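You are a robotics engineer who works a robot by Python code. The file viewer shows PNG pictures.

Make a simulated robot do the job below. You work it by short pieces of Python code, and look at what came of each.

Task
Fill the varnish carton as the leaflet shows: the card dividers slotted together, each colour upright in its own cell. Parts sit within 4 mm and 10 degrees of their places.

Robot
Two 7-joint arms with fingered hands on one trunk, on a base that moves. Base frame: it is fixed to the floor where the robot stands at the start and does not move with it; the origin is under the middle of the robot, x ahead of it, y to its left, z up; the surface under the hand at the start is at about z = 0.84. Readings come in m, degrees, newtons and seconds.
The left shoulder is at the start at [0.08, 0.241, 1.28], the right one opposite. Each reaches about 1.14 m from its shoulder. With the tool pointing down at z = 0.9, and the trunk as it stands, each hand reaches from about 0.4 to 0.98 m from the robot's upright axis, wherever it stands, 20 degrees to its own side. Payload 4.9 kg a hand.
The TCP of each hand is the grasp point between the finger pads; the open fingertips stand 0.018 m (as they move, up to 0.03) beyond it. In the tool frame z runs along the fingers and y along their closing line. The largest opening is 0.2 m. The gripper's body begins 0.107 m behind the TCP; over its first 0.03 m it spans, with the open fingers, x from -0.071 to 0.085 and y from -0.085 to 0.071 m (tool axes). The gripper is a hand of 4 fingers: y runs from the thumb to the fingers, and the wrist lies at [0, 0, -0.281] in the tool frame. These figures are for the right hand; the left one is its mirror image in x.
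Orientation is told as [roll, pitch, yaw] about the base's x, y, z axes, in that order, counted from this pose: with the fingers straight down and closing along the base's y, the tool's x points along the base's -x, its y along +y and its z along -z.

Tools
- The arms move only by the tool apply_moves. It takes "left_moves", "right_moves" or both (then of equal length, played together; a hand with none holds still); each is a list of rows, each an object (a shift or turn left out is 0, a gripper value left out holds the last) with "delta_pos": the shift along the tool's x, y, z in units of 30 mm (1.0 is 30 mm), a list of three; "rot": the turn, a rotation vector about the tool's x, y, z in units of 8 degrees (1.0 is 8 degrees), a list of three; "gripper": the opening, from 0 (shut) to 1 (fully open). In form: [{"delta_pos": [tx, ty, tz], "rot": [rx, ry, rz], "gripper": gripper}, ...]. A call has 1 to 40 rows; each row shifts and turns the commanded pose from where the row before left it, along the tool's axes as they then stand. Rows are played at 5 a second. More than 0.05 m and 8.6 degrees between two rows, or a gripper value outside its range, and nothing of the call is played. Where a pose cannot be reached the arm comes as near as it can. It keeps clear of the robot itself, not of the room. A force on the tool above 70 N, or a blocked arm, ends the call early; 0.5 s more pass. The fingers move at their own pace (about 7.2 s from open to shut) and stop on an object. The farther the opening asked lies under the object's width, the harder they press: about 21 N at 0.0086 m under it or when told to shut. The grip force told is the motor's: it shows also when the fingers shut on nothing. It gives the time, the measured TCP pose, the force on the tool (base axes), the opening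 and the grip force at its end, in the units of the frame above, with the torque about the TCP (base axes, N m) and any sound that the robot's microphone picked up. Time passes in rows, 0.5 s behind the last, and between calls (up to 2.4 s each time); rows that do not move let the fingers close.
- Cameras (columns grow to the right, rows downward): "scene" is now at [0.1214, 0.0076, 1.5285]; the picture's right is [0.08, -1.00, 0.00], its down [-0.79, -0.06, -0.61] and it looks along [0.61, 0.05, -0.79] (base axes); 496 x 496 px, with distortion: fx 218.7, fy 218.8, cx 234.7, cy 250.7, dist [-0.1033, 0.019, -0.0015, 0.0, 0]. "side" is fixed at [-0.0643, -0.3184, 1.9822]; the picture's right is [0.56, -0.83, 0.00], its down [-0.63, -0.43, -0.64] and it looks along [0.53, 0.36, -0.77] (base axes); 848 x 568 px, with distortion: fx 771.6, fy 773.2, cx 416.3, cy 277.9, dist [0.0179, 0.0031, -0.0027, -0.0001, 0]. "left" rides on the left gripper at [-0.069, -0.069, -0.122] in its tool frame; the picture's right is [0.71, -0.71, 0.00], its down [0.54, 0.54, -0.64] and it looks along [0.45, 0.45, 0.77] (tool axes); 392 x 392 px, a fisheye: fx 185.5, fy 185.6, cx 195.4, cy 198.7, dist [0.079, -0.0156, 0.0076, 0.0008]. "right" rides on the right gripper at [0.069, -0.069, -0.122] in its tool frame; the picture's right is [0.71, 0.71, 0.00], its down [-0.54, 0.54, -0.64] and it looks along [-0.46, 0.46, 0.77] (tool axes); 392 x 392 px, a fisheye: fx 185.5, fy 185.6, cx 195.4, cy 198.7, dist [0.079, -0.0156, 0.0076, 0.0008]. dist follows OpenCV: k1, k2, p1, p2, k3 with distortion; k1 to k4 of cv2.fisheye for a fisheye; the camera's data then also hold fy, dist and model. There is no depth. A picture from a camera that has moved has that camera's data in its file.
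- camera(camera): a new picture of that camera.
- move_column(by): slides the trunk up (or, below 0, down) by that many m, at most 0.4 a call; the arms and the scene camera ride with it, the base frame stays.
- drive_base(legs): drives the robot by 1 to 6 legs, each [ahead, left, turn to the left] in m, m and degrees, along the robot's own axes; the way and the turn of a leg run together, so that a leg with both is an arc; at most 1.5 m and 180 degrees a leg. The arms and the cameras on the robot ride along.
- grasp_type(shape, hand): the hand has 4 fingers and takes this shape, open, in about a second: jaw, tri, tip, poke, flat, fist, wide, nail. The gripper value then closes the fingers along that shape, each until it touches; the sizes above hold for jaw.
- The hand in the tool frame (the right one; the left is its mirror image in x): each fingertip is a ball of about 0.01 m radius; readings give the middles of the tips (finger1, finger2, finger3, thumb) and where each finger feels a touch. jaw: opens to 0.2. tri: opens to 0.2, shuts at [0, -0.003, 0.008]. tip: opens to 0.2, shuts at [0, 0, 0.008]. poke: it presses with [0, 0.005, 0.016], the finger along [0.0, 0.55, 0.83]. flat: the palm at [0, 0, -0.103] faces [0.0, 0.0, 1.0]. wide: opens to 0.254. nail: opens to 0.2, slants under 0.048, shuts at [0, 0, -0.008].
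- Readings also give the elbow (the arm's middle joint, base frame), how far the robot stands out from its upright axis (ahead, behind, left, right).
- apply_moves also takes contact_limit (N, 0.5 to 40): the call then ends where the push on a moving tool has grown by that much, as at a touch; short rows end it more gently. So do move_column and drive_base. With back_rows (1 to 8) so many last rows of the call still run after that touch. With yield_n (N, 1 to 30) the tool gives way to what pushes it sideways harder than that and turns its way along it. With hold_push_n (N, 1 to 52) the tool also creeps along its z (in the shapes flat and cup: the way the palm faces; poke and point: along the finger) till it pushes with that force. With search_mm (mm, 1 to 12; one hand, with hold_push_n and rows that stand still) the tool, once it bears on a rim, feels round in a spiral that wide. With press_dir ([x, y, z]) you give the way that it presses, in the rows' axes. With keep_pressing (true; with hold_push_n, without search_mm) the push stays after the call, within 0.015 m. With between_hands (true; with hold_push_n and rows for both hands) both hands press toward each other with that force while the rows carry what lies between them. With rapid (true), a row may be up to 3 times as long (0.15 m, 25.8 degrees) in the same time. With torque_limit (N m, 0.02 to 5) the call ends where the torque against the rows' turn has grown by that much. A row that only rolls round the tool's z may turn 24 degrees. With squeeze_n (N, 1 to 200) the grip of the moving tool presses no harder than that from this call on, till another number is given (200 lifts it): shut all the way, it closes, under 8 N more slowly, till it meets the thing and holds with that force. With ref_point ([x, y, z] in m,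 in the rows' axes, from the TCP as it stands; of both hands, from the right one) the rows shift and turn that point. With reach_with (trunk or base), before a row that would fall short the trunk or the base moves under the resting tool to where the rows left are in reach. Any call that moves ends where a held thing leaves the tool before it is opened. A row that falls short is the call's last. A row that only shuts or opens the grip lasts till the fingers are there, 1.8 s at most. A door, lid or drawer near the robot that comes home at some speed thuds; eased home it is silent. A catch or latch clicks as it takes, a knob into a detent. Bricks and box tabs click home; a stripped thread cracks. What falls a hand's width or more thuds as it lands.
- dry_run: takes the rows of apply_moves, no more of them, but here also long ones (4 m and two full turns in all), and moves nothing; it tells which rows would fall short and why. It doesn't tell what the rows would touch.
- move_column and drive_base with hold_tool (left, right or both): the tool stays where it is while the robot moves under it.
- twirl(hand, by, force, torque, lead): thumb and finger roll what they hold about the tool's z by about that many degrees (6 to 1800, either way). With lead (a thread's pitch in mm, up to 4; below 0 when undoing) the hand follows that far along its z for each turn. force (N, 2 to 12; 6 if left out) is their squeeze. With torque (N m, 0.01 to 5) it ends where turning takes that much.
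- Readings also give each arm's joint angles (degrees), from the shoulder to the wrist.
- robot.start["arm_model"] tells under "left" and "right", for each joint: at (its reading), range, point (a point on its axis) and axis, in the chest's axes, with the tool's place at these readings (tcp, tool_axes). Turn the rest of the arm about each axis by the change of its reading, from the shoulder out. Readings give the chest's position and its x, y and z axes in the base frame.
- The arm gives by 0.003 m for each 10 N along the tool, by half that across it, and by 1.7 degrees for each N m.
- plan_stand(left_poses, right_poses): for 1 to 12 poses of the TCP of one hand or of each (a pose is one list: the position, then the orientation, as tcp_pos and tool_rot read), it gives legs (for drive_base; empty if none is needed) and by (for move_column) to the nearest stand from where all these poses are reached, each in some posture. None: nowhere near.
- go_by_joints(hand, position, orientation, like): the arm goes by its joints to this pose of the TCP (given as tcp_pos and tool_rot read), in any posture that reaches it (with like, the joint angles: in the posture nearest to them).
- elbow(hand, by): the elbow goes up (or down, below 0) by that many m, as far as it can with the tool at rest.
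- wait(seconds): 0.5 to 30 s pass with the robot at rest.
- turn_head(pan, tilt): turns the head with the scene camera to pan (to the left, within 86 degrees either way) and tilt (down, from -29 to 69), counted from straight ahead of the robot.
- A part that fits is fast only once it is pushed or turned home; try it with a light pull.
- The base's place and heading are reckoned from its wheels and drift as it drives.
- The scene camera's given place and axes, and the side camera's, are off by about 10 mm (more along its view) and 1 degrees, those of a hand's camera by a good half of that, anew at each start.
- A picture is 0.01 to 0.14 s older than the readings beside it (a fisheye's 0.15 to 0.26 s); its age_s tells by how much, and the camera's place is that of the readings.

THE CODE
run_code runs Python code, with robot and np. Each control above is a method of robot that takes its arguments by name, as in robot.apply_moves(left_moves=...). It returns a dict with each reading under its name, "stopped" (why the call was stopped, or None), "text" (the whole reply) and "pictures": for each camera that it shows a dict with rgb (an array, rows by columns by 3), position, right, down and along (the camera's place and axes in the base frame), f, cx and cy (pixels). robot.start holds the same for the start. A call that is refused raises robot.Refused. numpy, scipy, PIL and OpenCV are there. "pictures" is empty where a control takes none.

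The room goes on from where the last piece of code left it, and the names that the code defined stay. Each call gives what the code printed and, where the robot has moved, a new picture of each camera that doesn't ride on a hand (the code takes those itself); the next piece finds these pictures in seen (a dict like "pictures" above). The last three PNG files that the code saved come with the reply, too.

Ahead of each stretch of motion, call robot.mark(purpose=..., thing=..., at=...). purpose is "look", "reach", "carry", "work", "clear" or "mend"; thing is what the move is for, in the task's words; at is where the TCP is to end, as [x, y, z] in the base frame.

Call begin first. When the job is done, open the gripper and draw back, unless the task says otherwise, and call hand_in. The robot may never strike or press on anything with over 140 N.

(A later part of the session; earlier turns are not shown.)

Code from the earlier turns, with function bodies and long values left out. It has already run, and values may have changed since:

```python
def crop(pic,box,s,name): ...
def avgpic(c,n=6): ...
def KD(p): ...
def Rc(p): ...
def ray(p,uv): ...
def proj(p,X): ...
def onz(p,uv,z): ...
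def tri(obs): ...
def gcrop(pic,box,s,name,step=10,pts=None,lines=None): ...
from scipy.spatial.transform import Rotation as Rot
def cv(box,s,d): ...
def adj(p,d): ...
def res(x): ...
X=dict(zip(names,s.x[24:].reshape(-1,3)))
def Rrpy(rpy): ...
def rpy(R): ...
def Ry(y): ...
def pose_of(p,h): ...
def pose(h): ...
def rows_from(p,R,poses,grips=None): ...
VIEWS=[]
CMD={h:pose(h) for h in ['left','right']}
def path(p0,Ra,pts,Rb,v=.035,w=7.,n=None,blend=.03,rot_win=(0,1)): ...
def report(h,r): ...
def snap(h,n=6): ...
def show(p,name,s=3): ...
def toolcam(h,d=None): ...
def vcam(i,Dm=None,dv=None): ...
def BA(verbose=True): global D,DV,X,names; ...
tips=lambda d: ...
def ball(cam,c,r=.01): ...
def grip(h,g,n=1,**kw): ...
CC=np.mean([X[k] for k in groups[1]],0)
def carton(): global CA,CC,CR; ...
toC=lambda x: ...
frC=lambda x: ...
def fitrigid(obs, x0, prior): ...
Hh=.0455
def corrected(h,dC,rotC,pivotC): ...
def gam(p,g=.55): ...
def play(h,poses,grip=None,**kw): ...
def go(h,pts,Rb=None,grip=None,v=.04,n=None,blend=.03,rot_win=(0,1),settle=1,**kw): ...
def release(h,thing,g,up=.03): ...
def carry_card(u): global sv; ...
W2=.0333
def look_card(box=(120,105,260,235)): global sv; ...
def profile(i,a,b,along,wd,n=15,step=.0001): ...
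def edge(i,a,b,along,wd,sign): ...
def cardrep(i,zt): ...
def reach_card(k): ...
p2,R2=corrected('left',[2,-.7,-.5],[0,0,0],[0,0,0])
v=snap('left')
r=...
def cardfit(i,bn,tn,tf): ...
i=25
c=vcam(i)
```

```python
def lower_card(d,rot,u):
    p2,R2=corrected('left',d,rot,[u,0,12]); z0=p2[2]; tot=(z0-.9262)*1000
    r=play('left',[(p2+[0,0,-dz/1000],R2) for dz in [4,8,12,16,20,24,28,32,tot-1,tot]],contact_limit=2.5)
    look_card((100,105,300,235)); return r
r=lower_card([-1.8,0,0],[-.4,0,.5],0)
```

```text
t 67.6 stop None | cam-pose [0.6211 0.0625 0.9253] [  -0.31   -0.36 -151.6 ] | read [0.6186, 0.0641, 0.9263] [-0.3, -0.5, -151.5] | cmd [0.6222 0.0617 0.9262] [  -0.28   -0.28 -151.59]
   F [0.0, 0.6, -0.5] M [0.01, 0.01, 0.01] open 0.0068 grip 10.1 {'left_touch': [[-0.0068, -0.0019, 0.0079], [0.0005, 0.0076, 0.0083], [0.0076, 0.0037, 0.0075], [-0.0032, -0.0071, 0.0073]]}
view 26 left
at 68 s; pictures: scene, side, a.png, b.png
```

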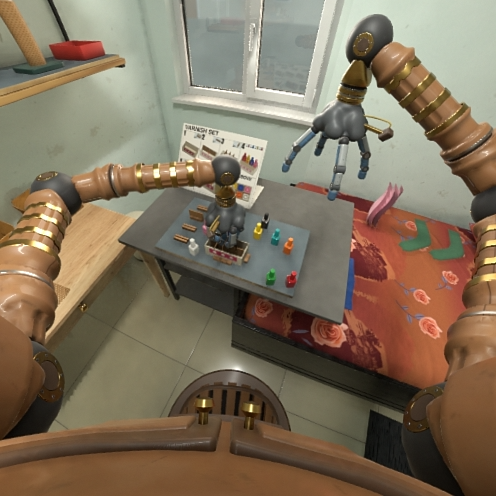

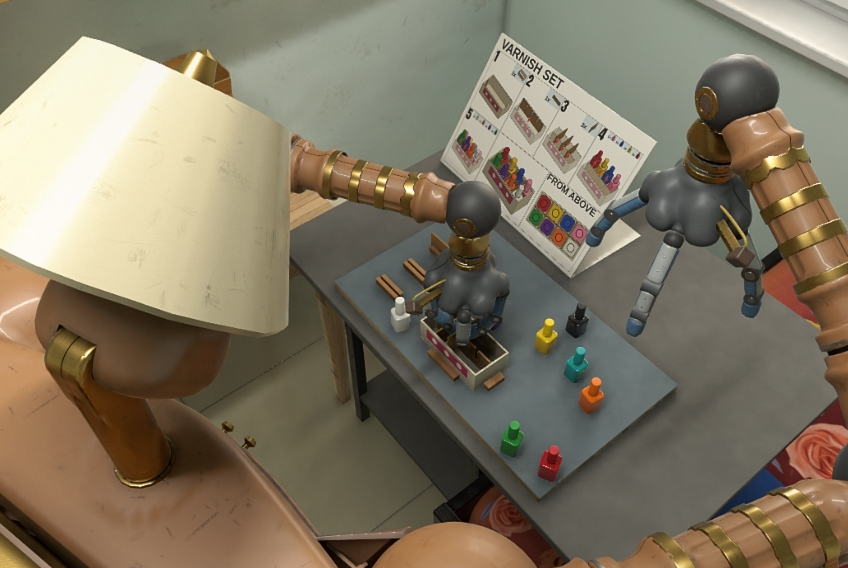

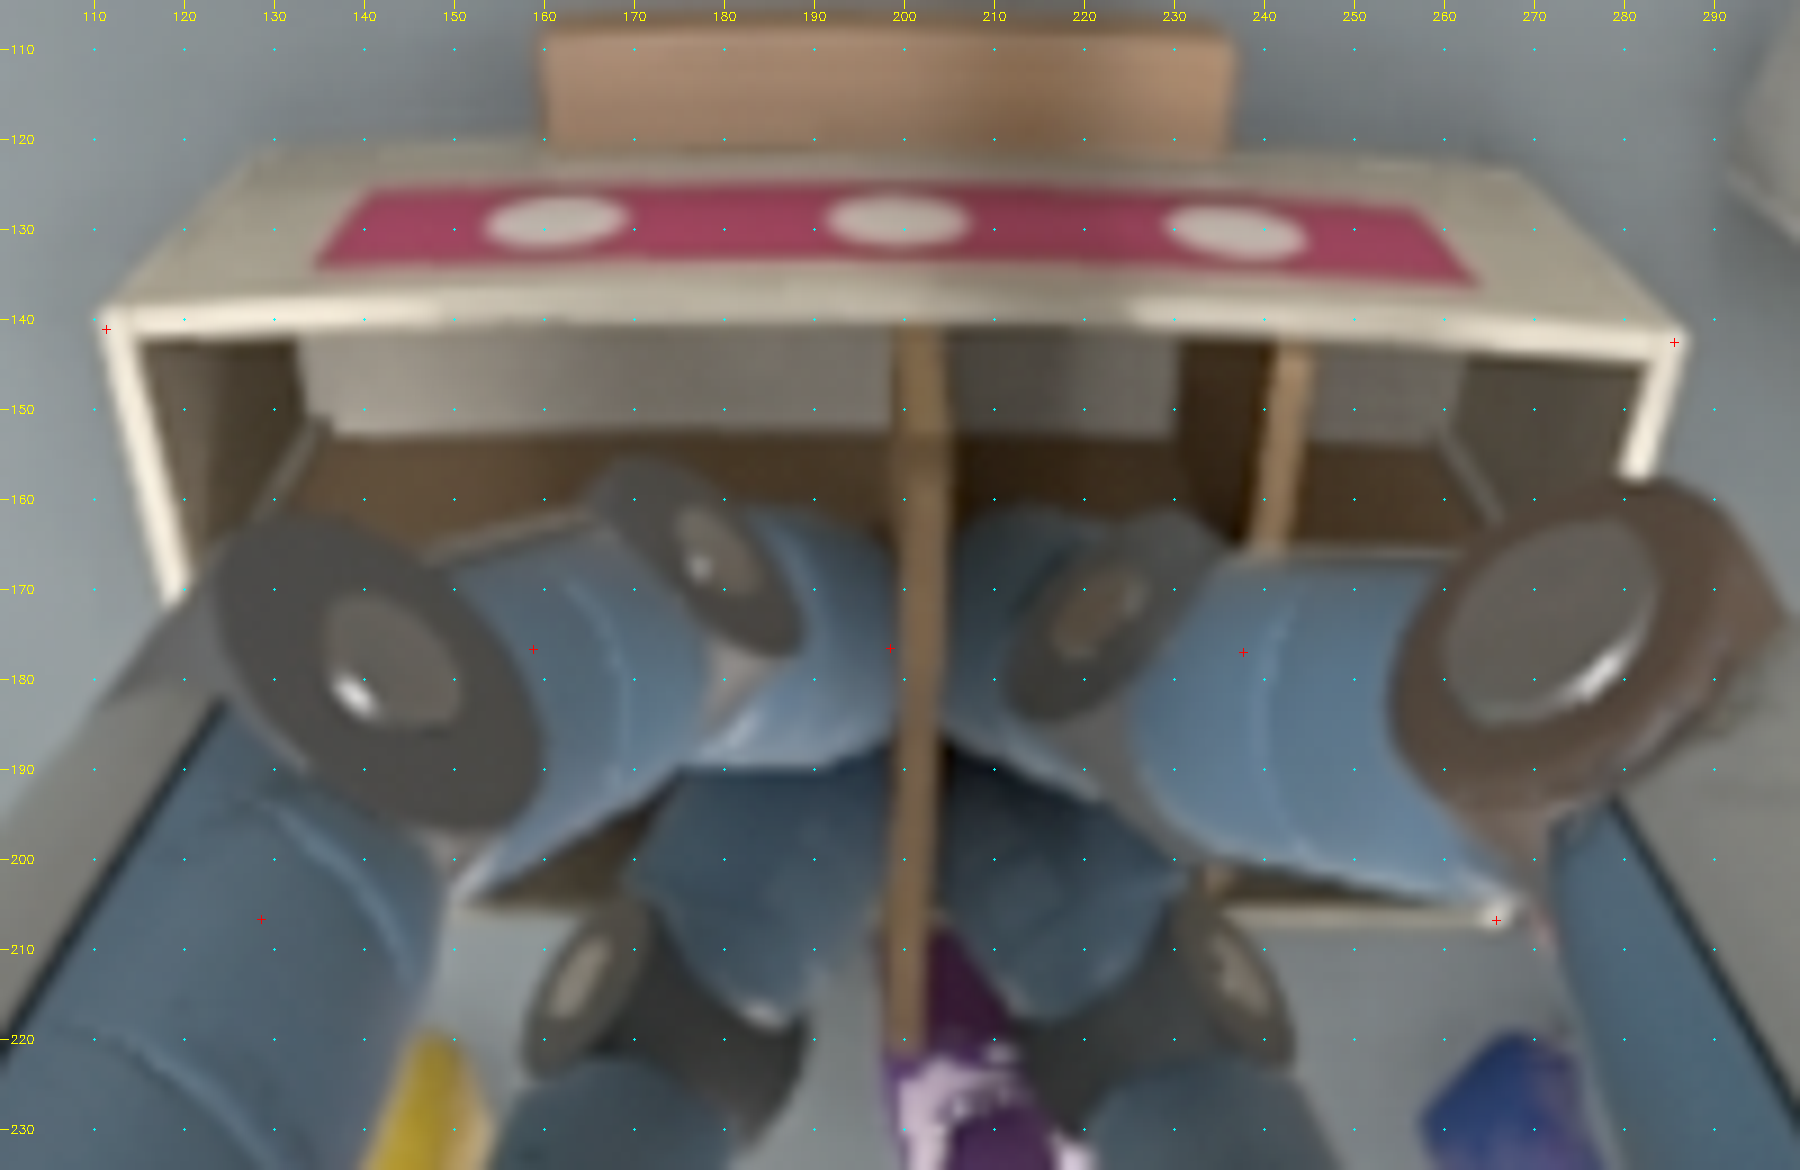

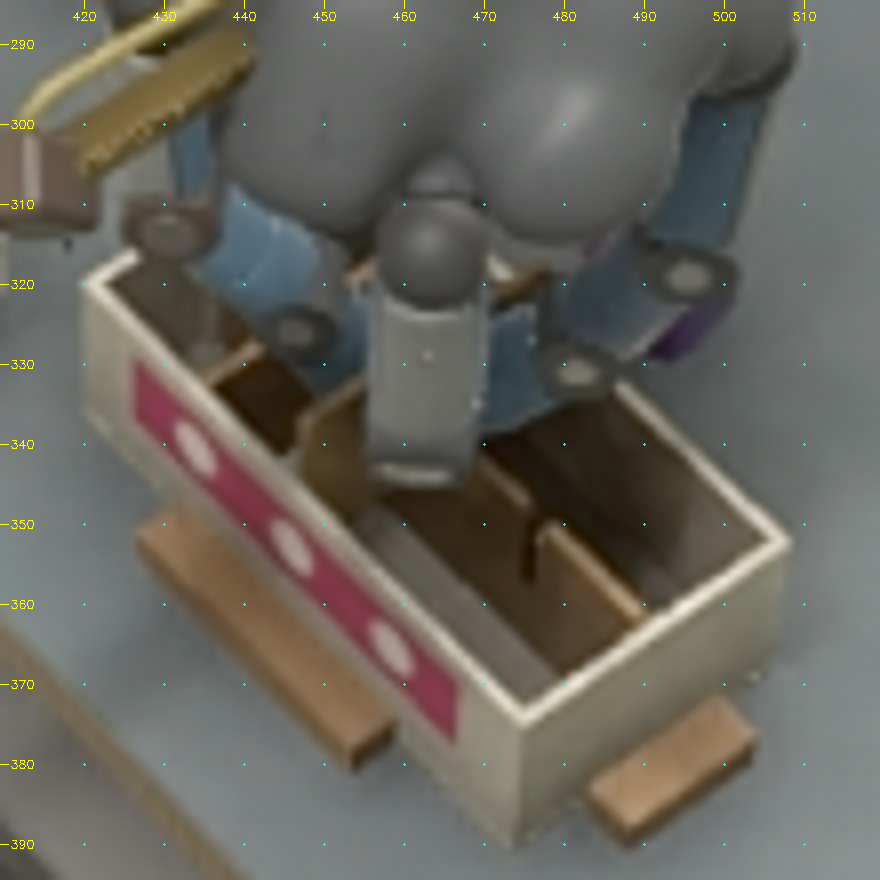

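```python
c=vcam(26)
a=toC(onz(c,[[240.7,164]],CC[2]-.001))[0]*1000; b=toC(onz(c,[[201.3,190]],.9265))[0]*1000
print(a,b,b[0]-a[0]-35.8)
p,R=CMD['left']
robot.mark(purpose='clear',thing='short card divider',at=p.tolist())
if abs(b[0]-a[0]-35.8)<1.4:
    r=play('left',[(p,R)]*2,.08)
    look_card((100,105,300,235))
```

```text
[-36.1154 -13.235   -1.    ] [-1.7207 -1.8038 21.2887] -1.4052296041363306
at 68 s; pictures: none, as the robot has not moved
```

```python
p2,R2=corrected('left',[1.0,0,0],[0,0,0],[0,0,0])
r=play('left',[(p2,R2)]*3,[None,None,.08])
look_card((100,105,300,235))
```

```text
t 69.4 stop None | cam-pose [0.622  0.0616 0.9253] [  -0.31   -0.38 -151.55] | read [0.6193, 0.062, 0.9269] [-0.2, -0.5, -151.5] | cmd [0.6219 0.0608 0.9262] [  -0.28   -0.28 -151.59]
   F [-0.3, -0.1, -0.2] M [-0.01, -0.04, 0.0] open 0.0169 grip 0.1 {'left_mean force': [0.1, -0.25, -0.02], 'right_mean force': [-0.06, -0.16, 0.06]}
view 27 left
at 69 s; pictures: scene, side, a.png, b.png
```

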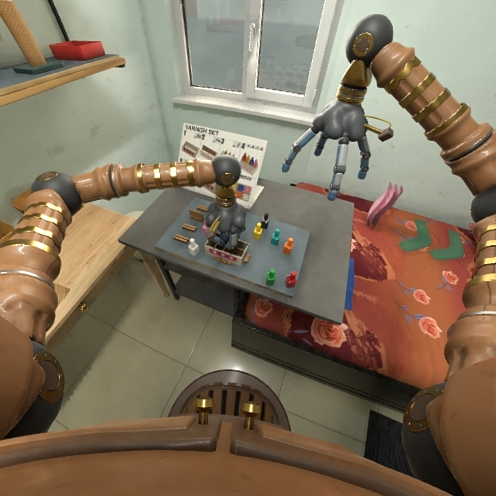

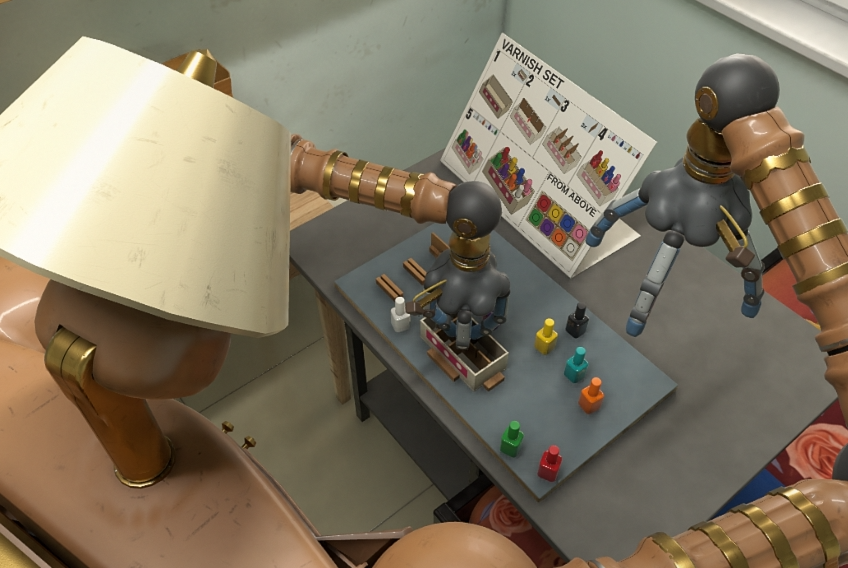

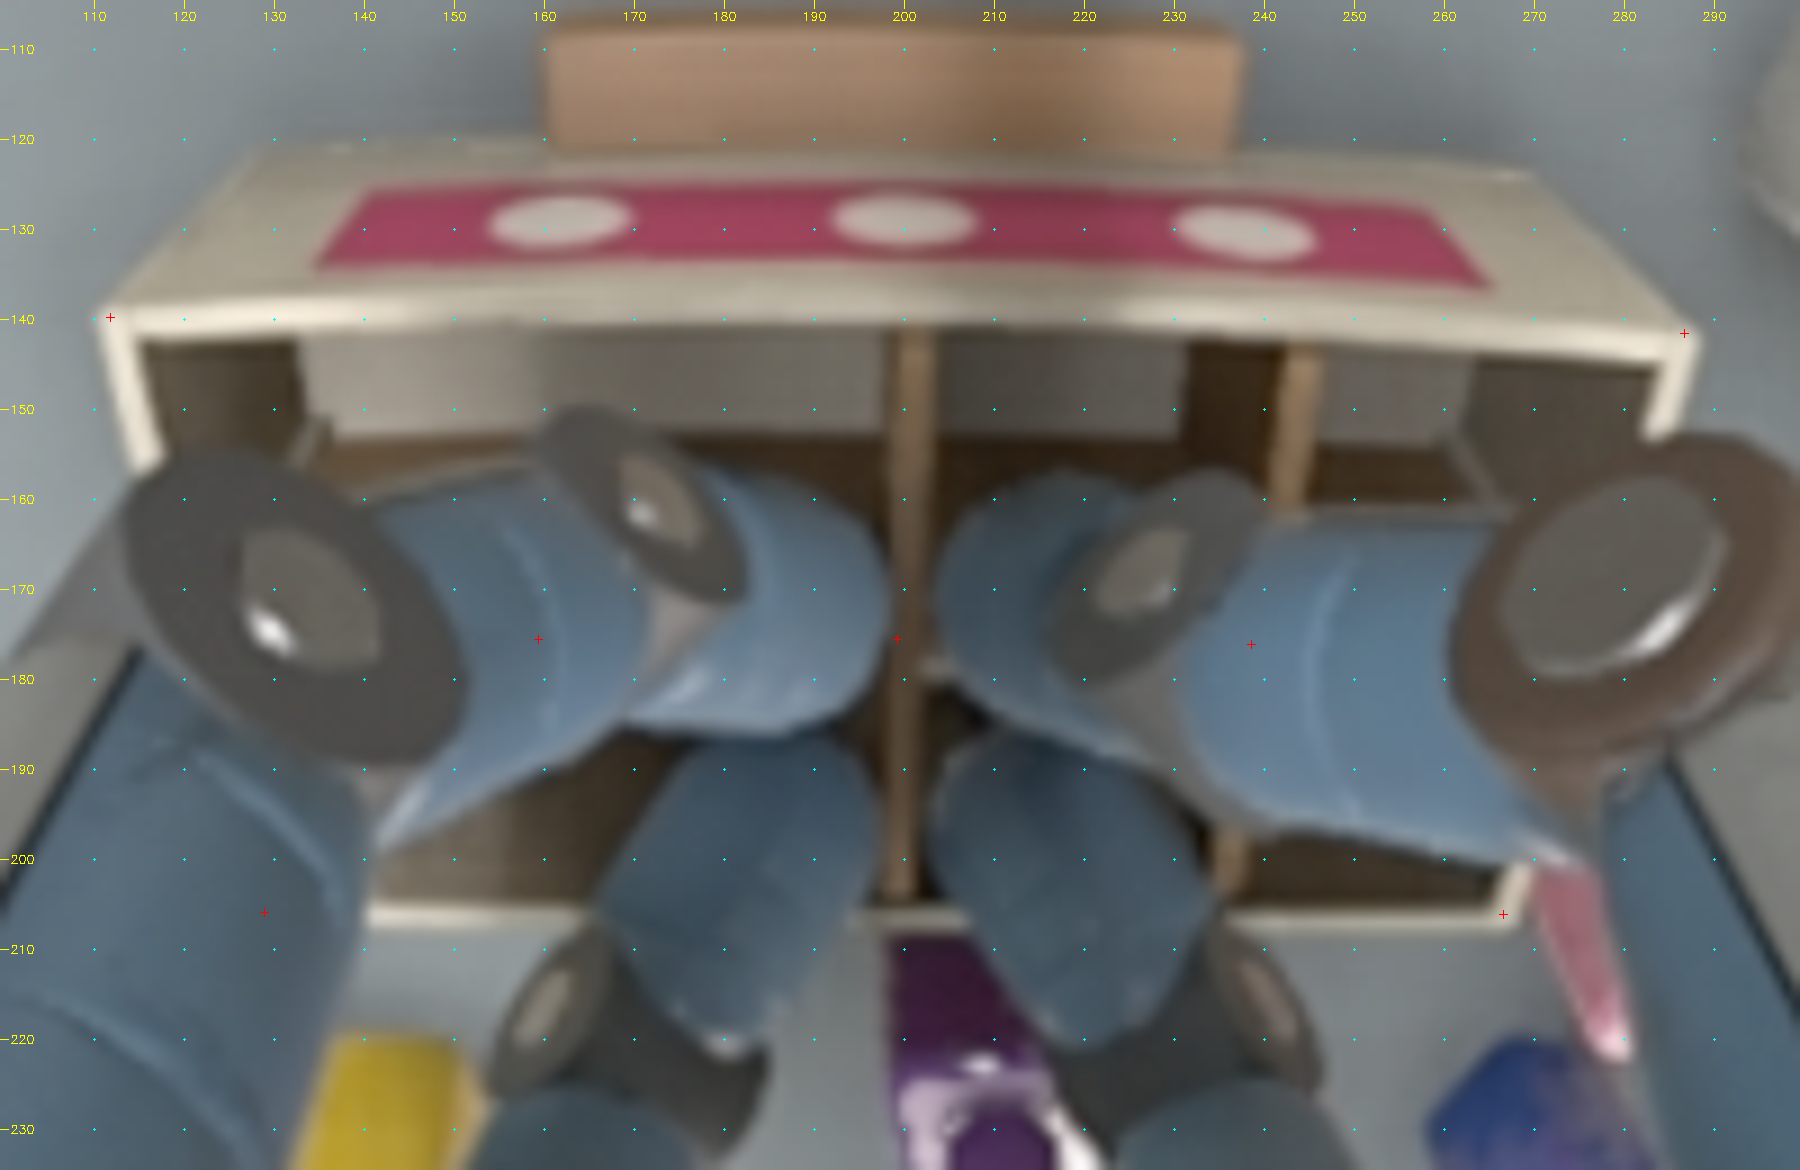

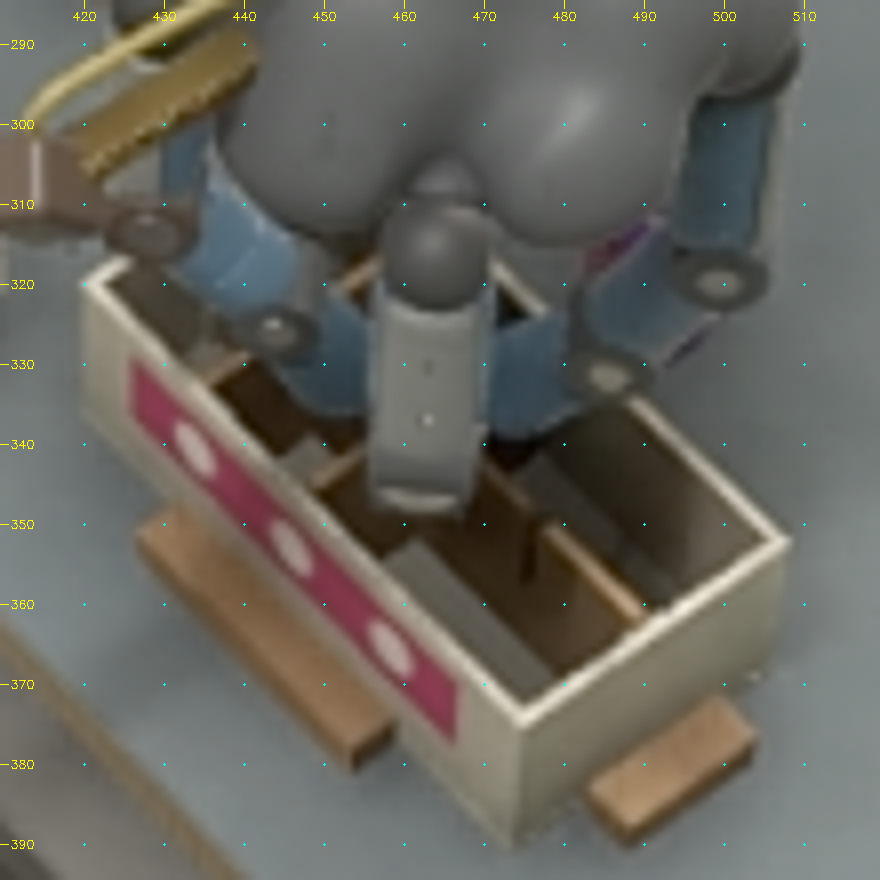

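```python
S=(X['s3l']+X['s3r'])/2; T=np.array([S[0],S[1]-.0002,.9005])
robot.mark(purpose='reach',thing='short card divider',at=T.tolist())
p=CMD['left'][0]
r=go('left',[[p[0],p[1],.97],[T[0],T[1],.97],T],-62.2,grip=.15,blend=.03,rot_win=(.06,.86))
v=snap('left'); p,R=pose('left'); e=(S-p)@CR*1000; print('card rel',e)
gcrop(gam(v,.7),(150,110,250,240),7,'c.png',pts=proj(vcam(len(VIEWS)-1),[X['s3l'],X['s3r']]))
if not r['stopped'] and abs(e[0])<3 and abs(e[1])<1.8:
    r=grip('left',0,1,squeeze_n=10)
    if 'left_touch' in r and r['left_finger_force']>6: r=carry_card(.0348)
```

```text
t 73.7 stop None | cam-pose [0.7899 0.2131 0.9002] [  0.28   0.07 -62.04] | read [0.7879, 0.2133, 0.9008] [0.2, 0.0, -62.0] | cmd [0.7885 0.2118 0.9005] [  0.    0.  -62.2]
   F [-0.3, -0.1, 0.9] M [-0.01, -0.03, -0.01] open 0.0304 grip 0.1 {}
view 28 left
card rel [ 1.4658 -1.0031 -0.4314]
t 75.4 stop None | cam-pose [0.79   0.213  0.9003] [  0.29   0.04 -62.06] | read [0.788, 0.2131, 0.9008] [0.2, 0.1, -62.2] | cmd [0.7885 0.2118 0.9005] [  0.    0.  -62.2]
   F [-0.2, 0.0, -0.2] M [0.02, -0.03, 0.01] open 0.0073 grip 9.6 {'left_mean force': [0.13, -0.03, -0.05], 'left_touch': [[-0.0074, -0.0004, 0.0068], [0.0003, 0.0058, 0.0062], [0.0062, 0.0009, 0.007], [-0.0018, -0.0062, 0.0069]], 'right_mean force': [0.02, -0.03, -0.11]}
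t 80.1 stop None | cam-pose [0.61   0.0294 0.9622] [  -0.11   -0.02 -152.12] | read [0.6081, 0.0283, 0.9622] [-0.2, -0.1, -152.1] | cmd [0.6113 0.0273 0.962 ] [   0.      0.   -152.09]
   F [-0.7, -0.7, -0.7] M [0.03, 0.02, -0.02] open 0.0058 grip 10.2 {'left_touch': [[-0.0071, -0.0017, 0.0078], [0.0015, 0.0057, 0.0085], [0.0061, 0.0016, 0.0084], [-0.0021, -0.0071, 0.008]]}
view 29 left
at 80 s; pictures: scene, side, c.png, a.png, b.png
```

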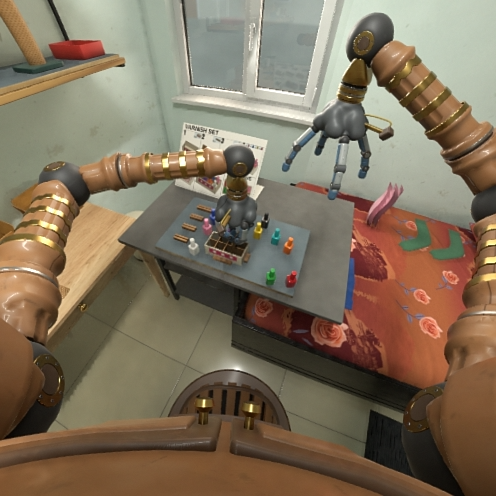

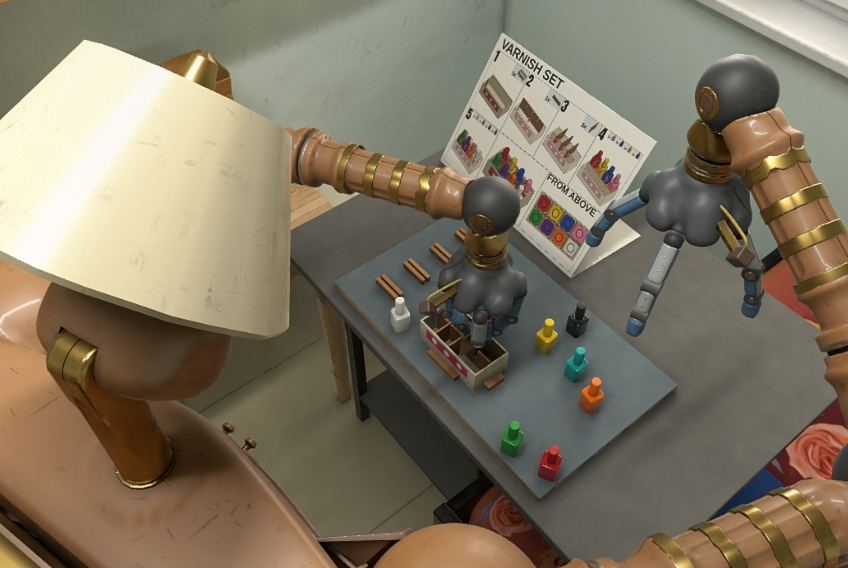

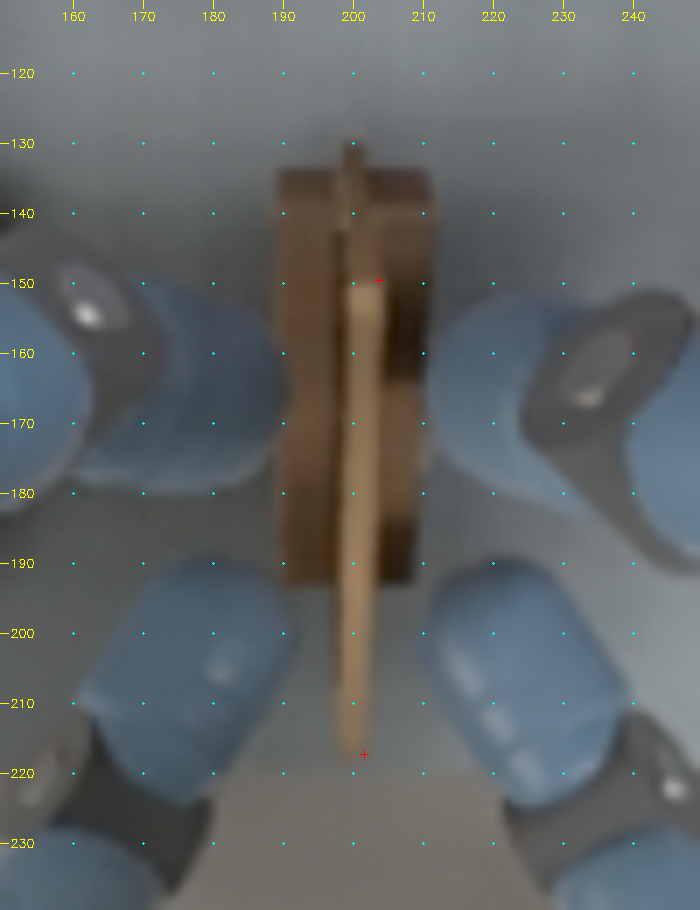

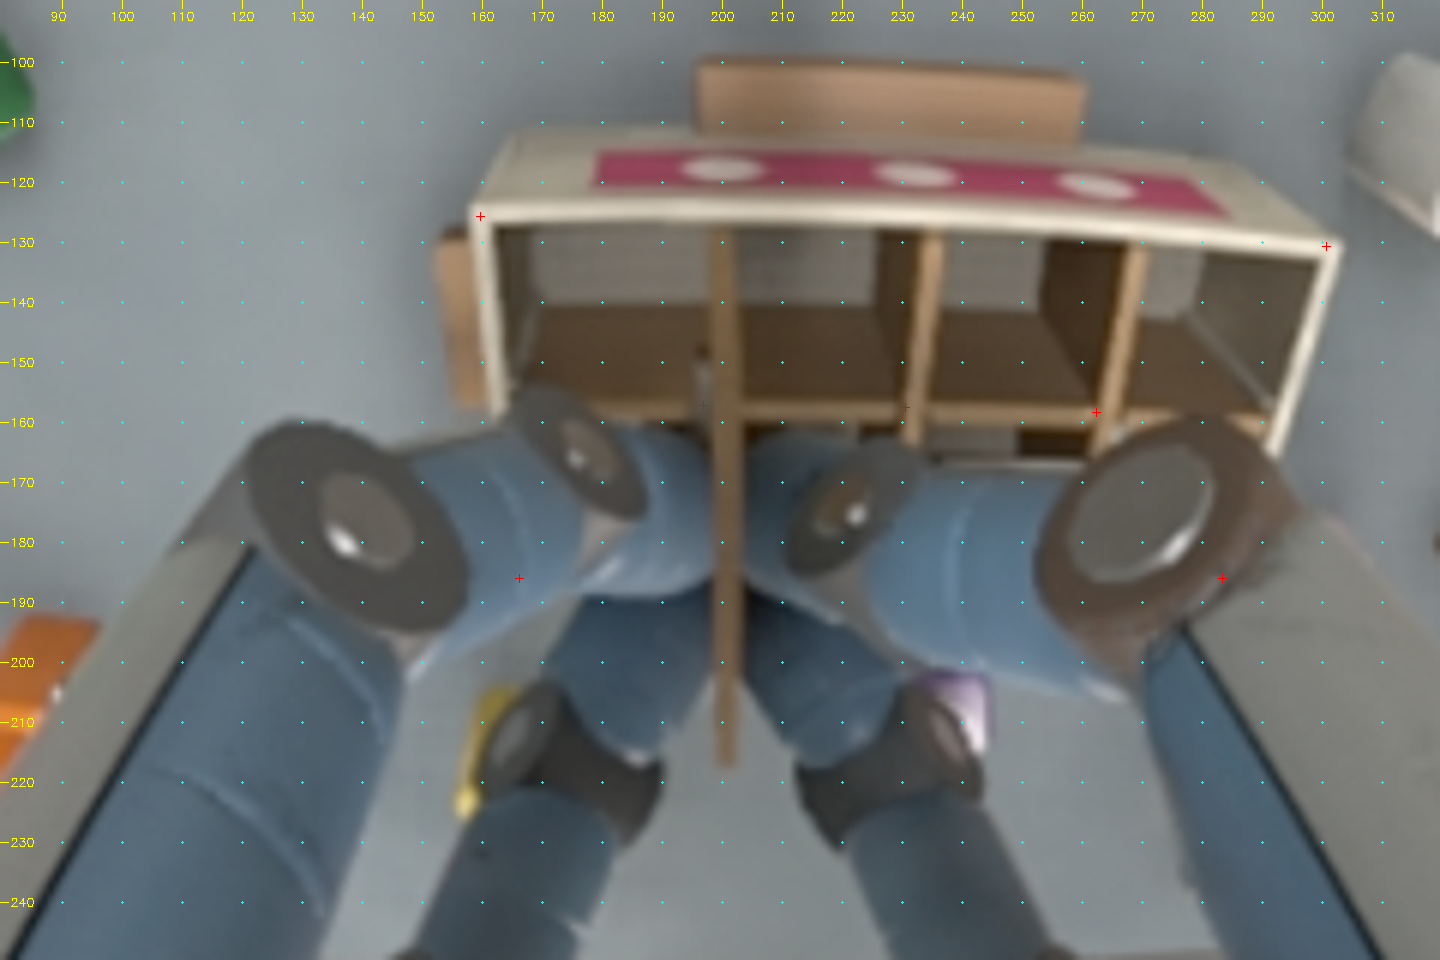

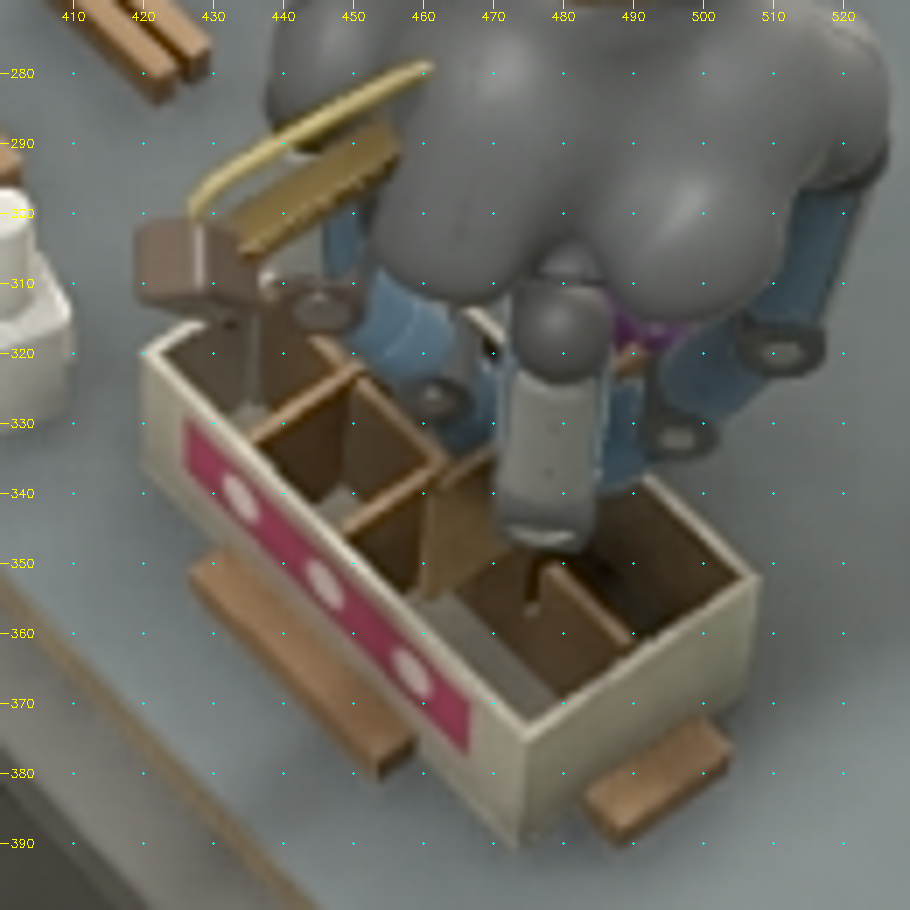

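```python
v=snap('left',16); i=len(VIEWS)-1; c=vcam(i)
gcrop(gam(v,.7),(180,118,245,170),18,'a.png',step=5)
g=v['rgb'].astype(float)
print('124..',(g[124:134,199:202,0]-g[124:134,199:202,2]).mean(1).round(0),g[124:134,199:202,2].mean(1).round(0),g[124:134,205:208,2].mean(1).round(0))
print('142..',g[142:158,200:203,0].mean(1).round(0)); print('213..',g[213:222,199:202,2].mean(1).round(0))
print('front',edge(i,[20,-37,0],[20,-30,0],[1,0,0],8,-1),edge(i,[55,-37,0],[55,-30,0],[1,0,0],10,-1),'left',edge(i,[-75,-20,0],[-66,-20,0],[0,1,0],8,-1),'right',edge(i,[66,-20,0],[74,-20,0],[0,1,0],8,1))
print('long top',edge(i,[18,-3,-1],[18,3,-1],[1,0,0],8,1),edge(i,[18,0,-1],[18,6,-1],[1,0,0],8,-1),'foot',edge(i,[55,-4,-47],[55,5,-47],[1,0,0],9,-1))
print(toC(onz(c,[[232,158.3],[263.8,159.3],[195.4,152]],CC[2]-.001))*1000)
```

```text
view 30 left
124.. [36. 36. 33. 31. 34. 39. 42. 43. 43. 44.] [153. 159. 114.  61.  42.  44.  43.  43.  43.  42.] [146. 154. 114.  60.  34.  38.  41.  40.  41.  45.]
142.. [79. 79. 78. 78. 79. 79. 78. 77. 77. 77. 77. 75. 75. 77. 78. 79.]
213.. [ 60.  60.  60.  63.  72.  89.  98. 101. 102.]
front -34.46 -34.77 left -71.46 right 69.95
long top -1.3 2.3 foot -0.8
[[ -1.6235   0.5333  -1.    ]
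 [-37.4806   0.6738  -1.    ]
 [ 37.3221  -6.5296  -1.    ]]
at 80 s; pictures: a.png
```

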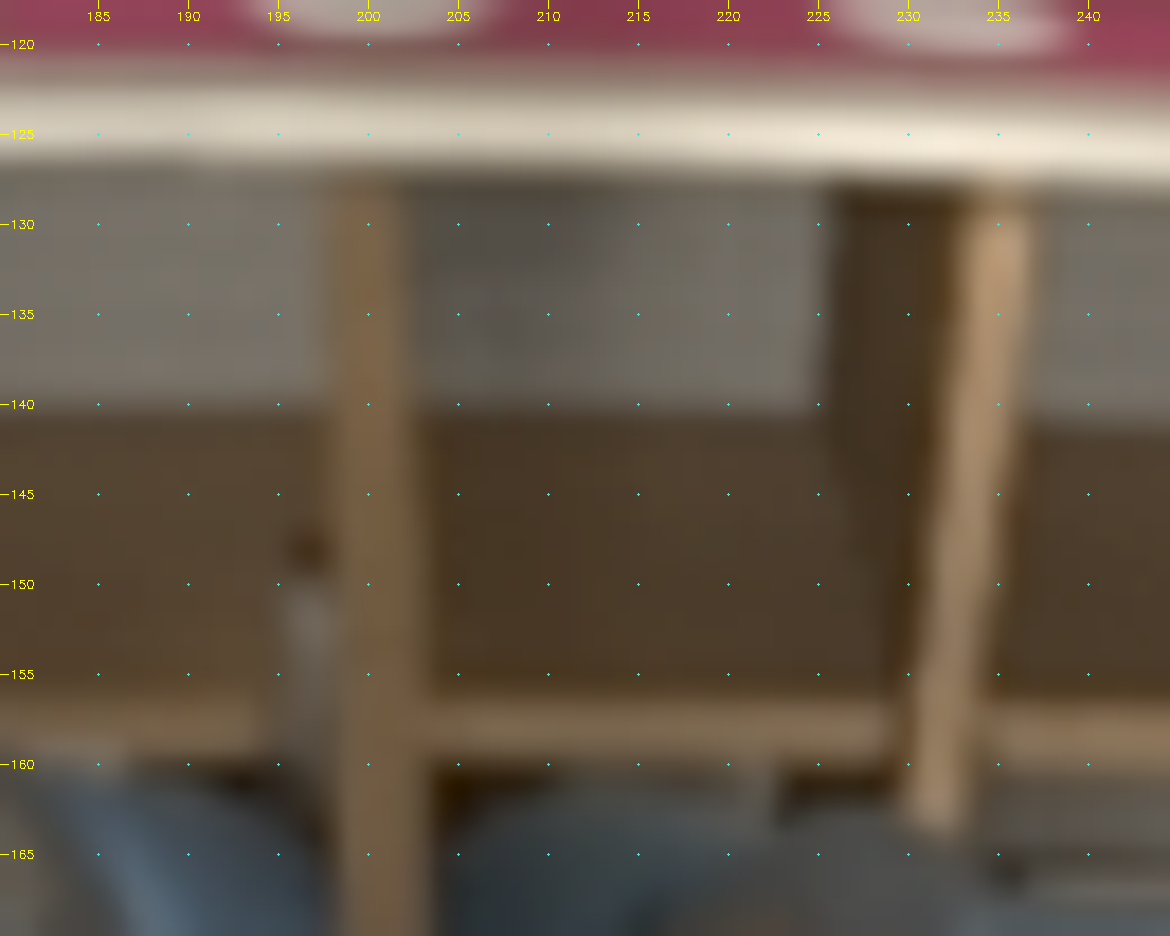

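```python
x=cardfit(i,[199.6,127.4],[200.9,146.6],[200.7,217.5])
du=35.0-x[0]*1000; print(du)
assert 1<du<4
r=lower_card([du-.2,5.2,0],[-.3,0,-np.degrees(x[5])*.8],35)
c=vcam(len(VIEWS)-1)
```

```text
pos mm [33.6 -5.3 57.6] rot [1.71 0.42 0.81] +- [0.2 0.5 0.9] [0.47 0.5  0.37] res [-0.1 -0.5 -0.1 -0.1  0.2  0.5  0.  -0.5 -0.1  1.5  0.4  0.5]
bottom [[ 33.7607 -37.2611  11.1163]
 [ 33.2958  -3.9793  12.1145]
 [ 32.8309  29.3025  13.1128]]
1.3629726116518697
t 82.4 stop None | cam-pose [0.6162 0.0267 0.9268] [  -0.26   -0.07 -152.57] | read [0.6145, 0.0263, 0.9257] [-0.1, -0.1, -152.5] | cmd [0.6161 0.0246 0.9262] [  -0.21   -0.21 -152.74]
   F [-0.7, 0.3, -0.8] M [-0.03, -0.02, -0.02] open 0.0058 grip 9.6 {'left_touch': [[-0.0071, -0.0029, 0.0083], [0.0015, 0.0063, 0.008], [0.0064, 0.002, 0.0088], [-0.0027, -0.0075, 0.0088]]}
view 31 left
at 82 s; pictures: scene, side, a.png, b.png
```

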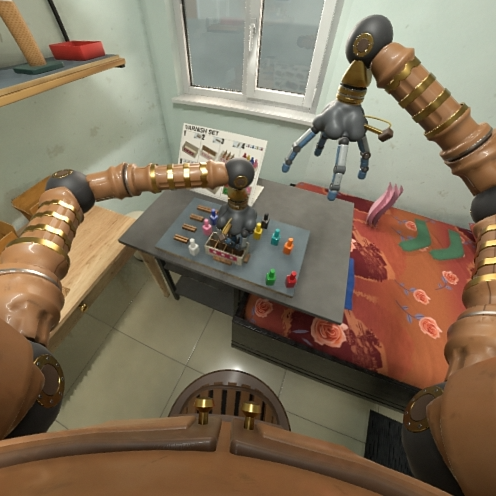

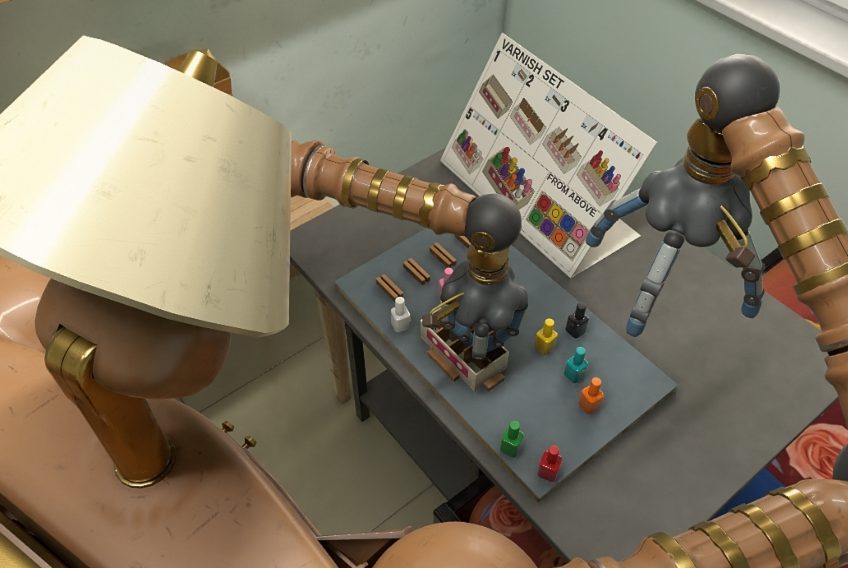

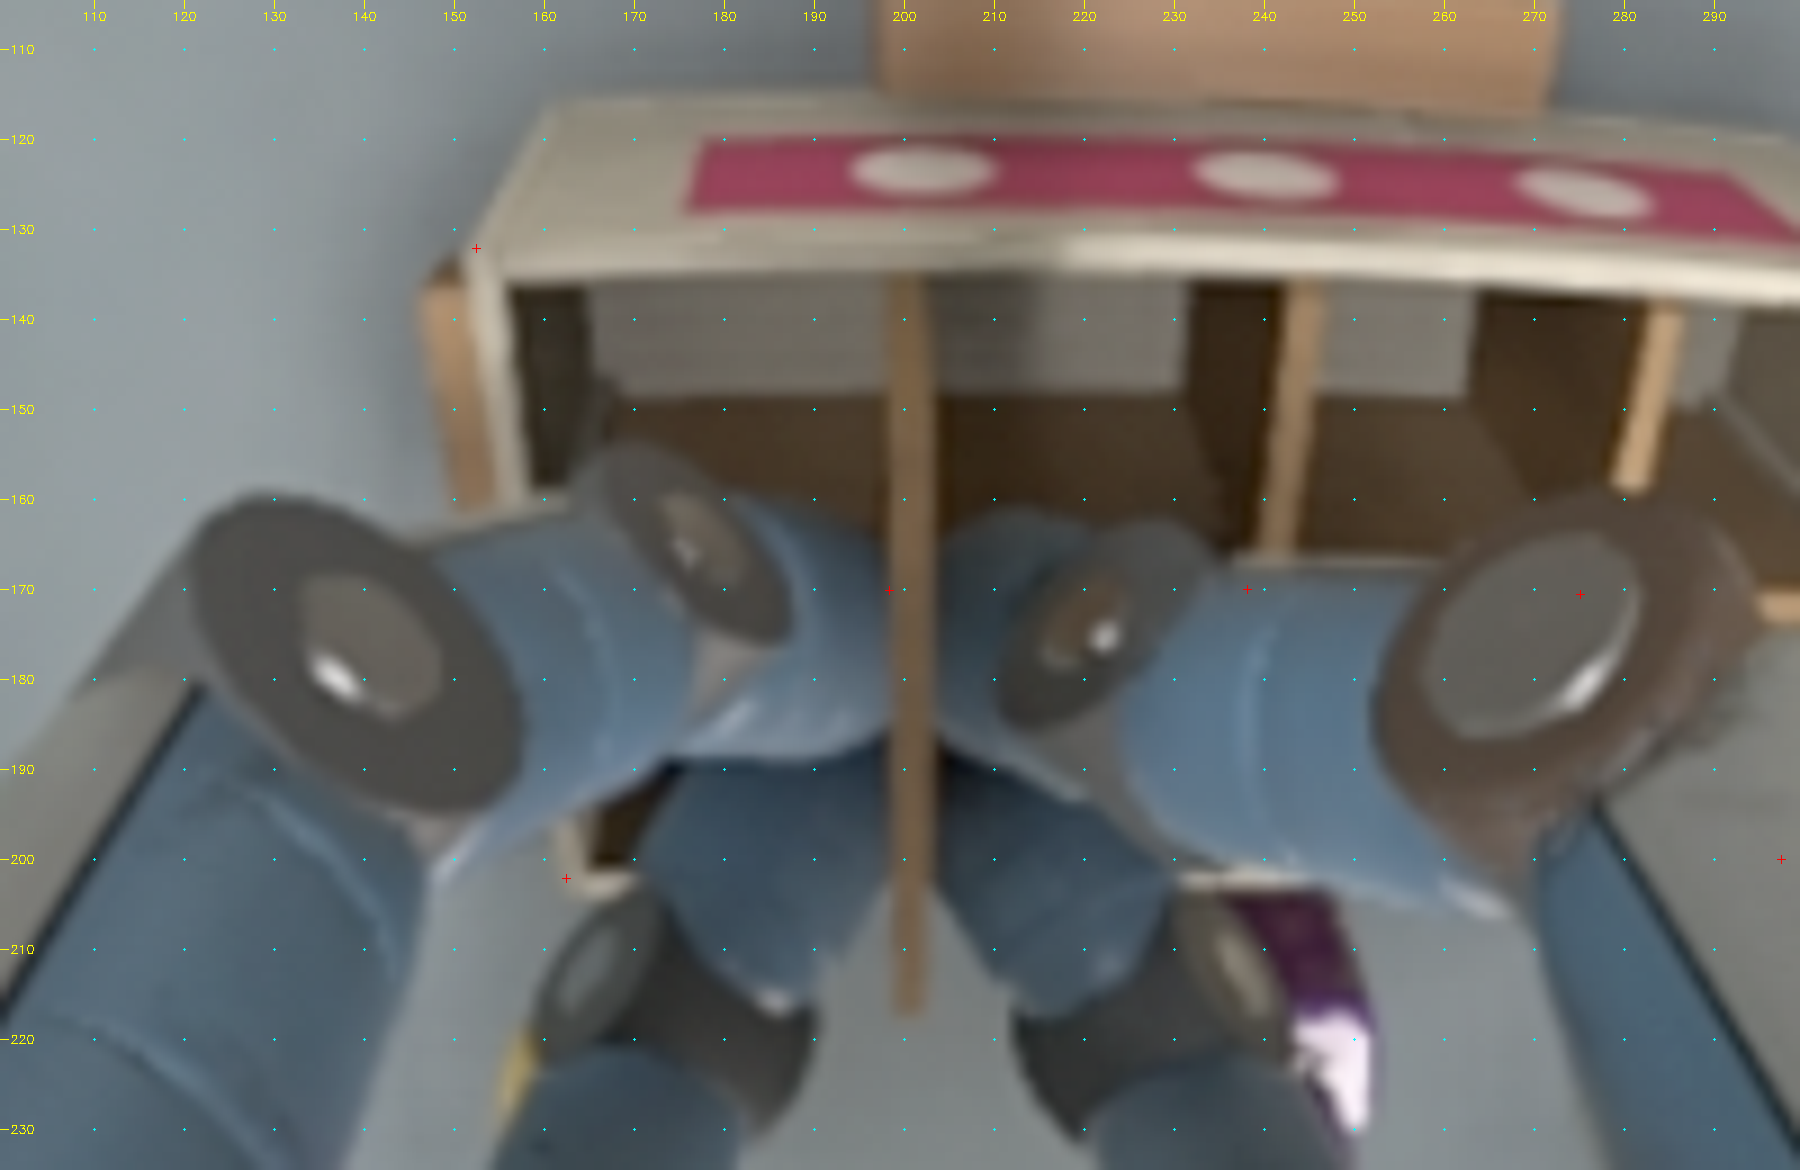

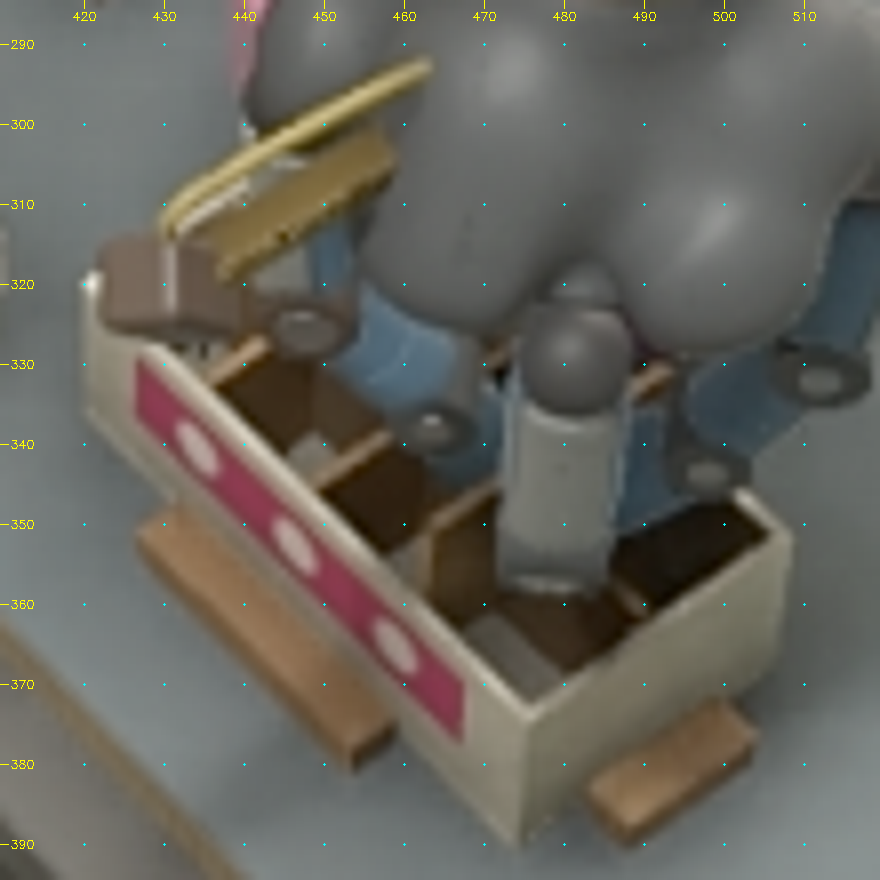

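```python
a=toC(onz(c,[[241.4,164]],CC[2]-.001))[0]*1000; b=toC(onz(c,[[200.9,186]],.9275))[0]*1000
print(a,b,b[0]-a[0]-35.8)
p2,R2=corrected('left',[0,-.5,0],[0,0,0],[0,0,0])
robot.mark(purpose='clear',thing='short card divider',at=p2.tolist())
r=play('left',[(p2,R2)]*2,[None,.08])
look_card((120,105,320,235))
```

```text
[-1.7068 -5.877  -1.    ] [34.3606  0.4682 22.2887] 0.26746166749708067
t 83.8 stop None | cam-pose [0.6159 0.026  0.9244] [  -0.09   -0.11 -152.58] | read [0.6151, 0.0256, 0.9249] [-0.1, -0.1, -152.5] | cmd [0.6157 0.0248 0.9262] [  -0.21   -0.21 -152.74]
   F [-0.5, -0.2, 0.1] M [-0.04, 0.02, -0.04] open 0.0153 grip 0.1 {}
view 32 left
at 84 s; pictures: scene, side, a.png, b.png
```

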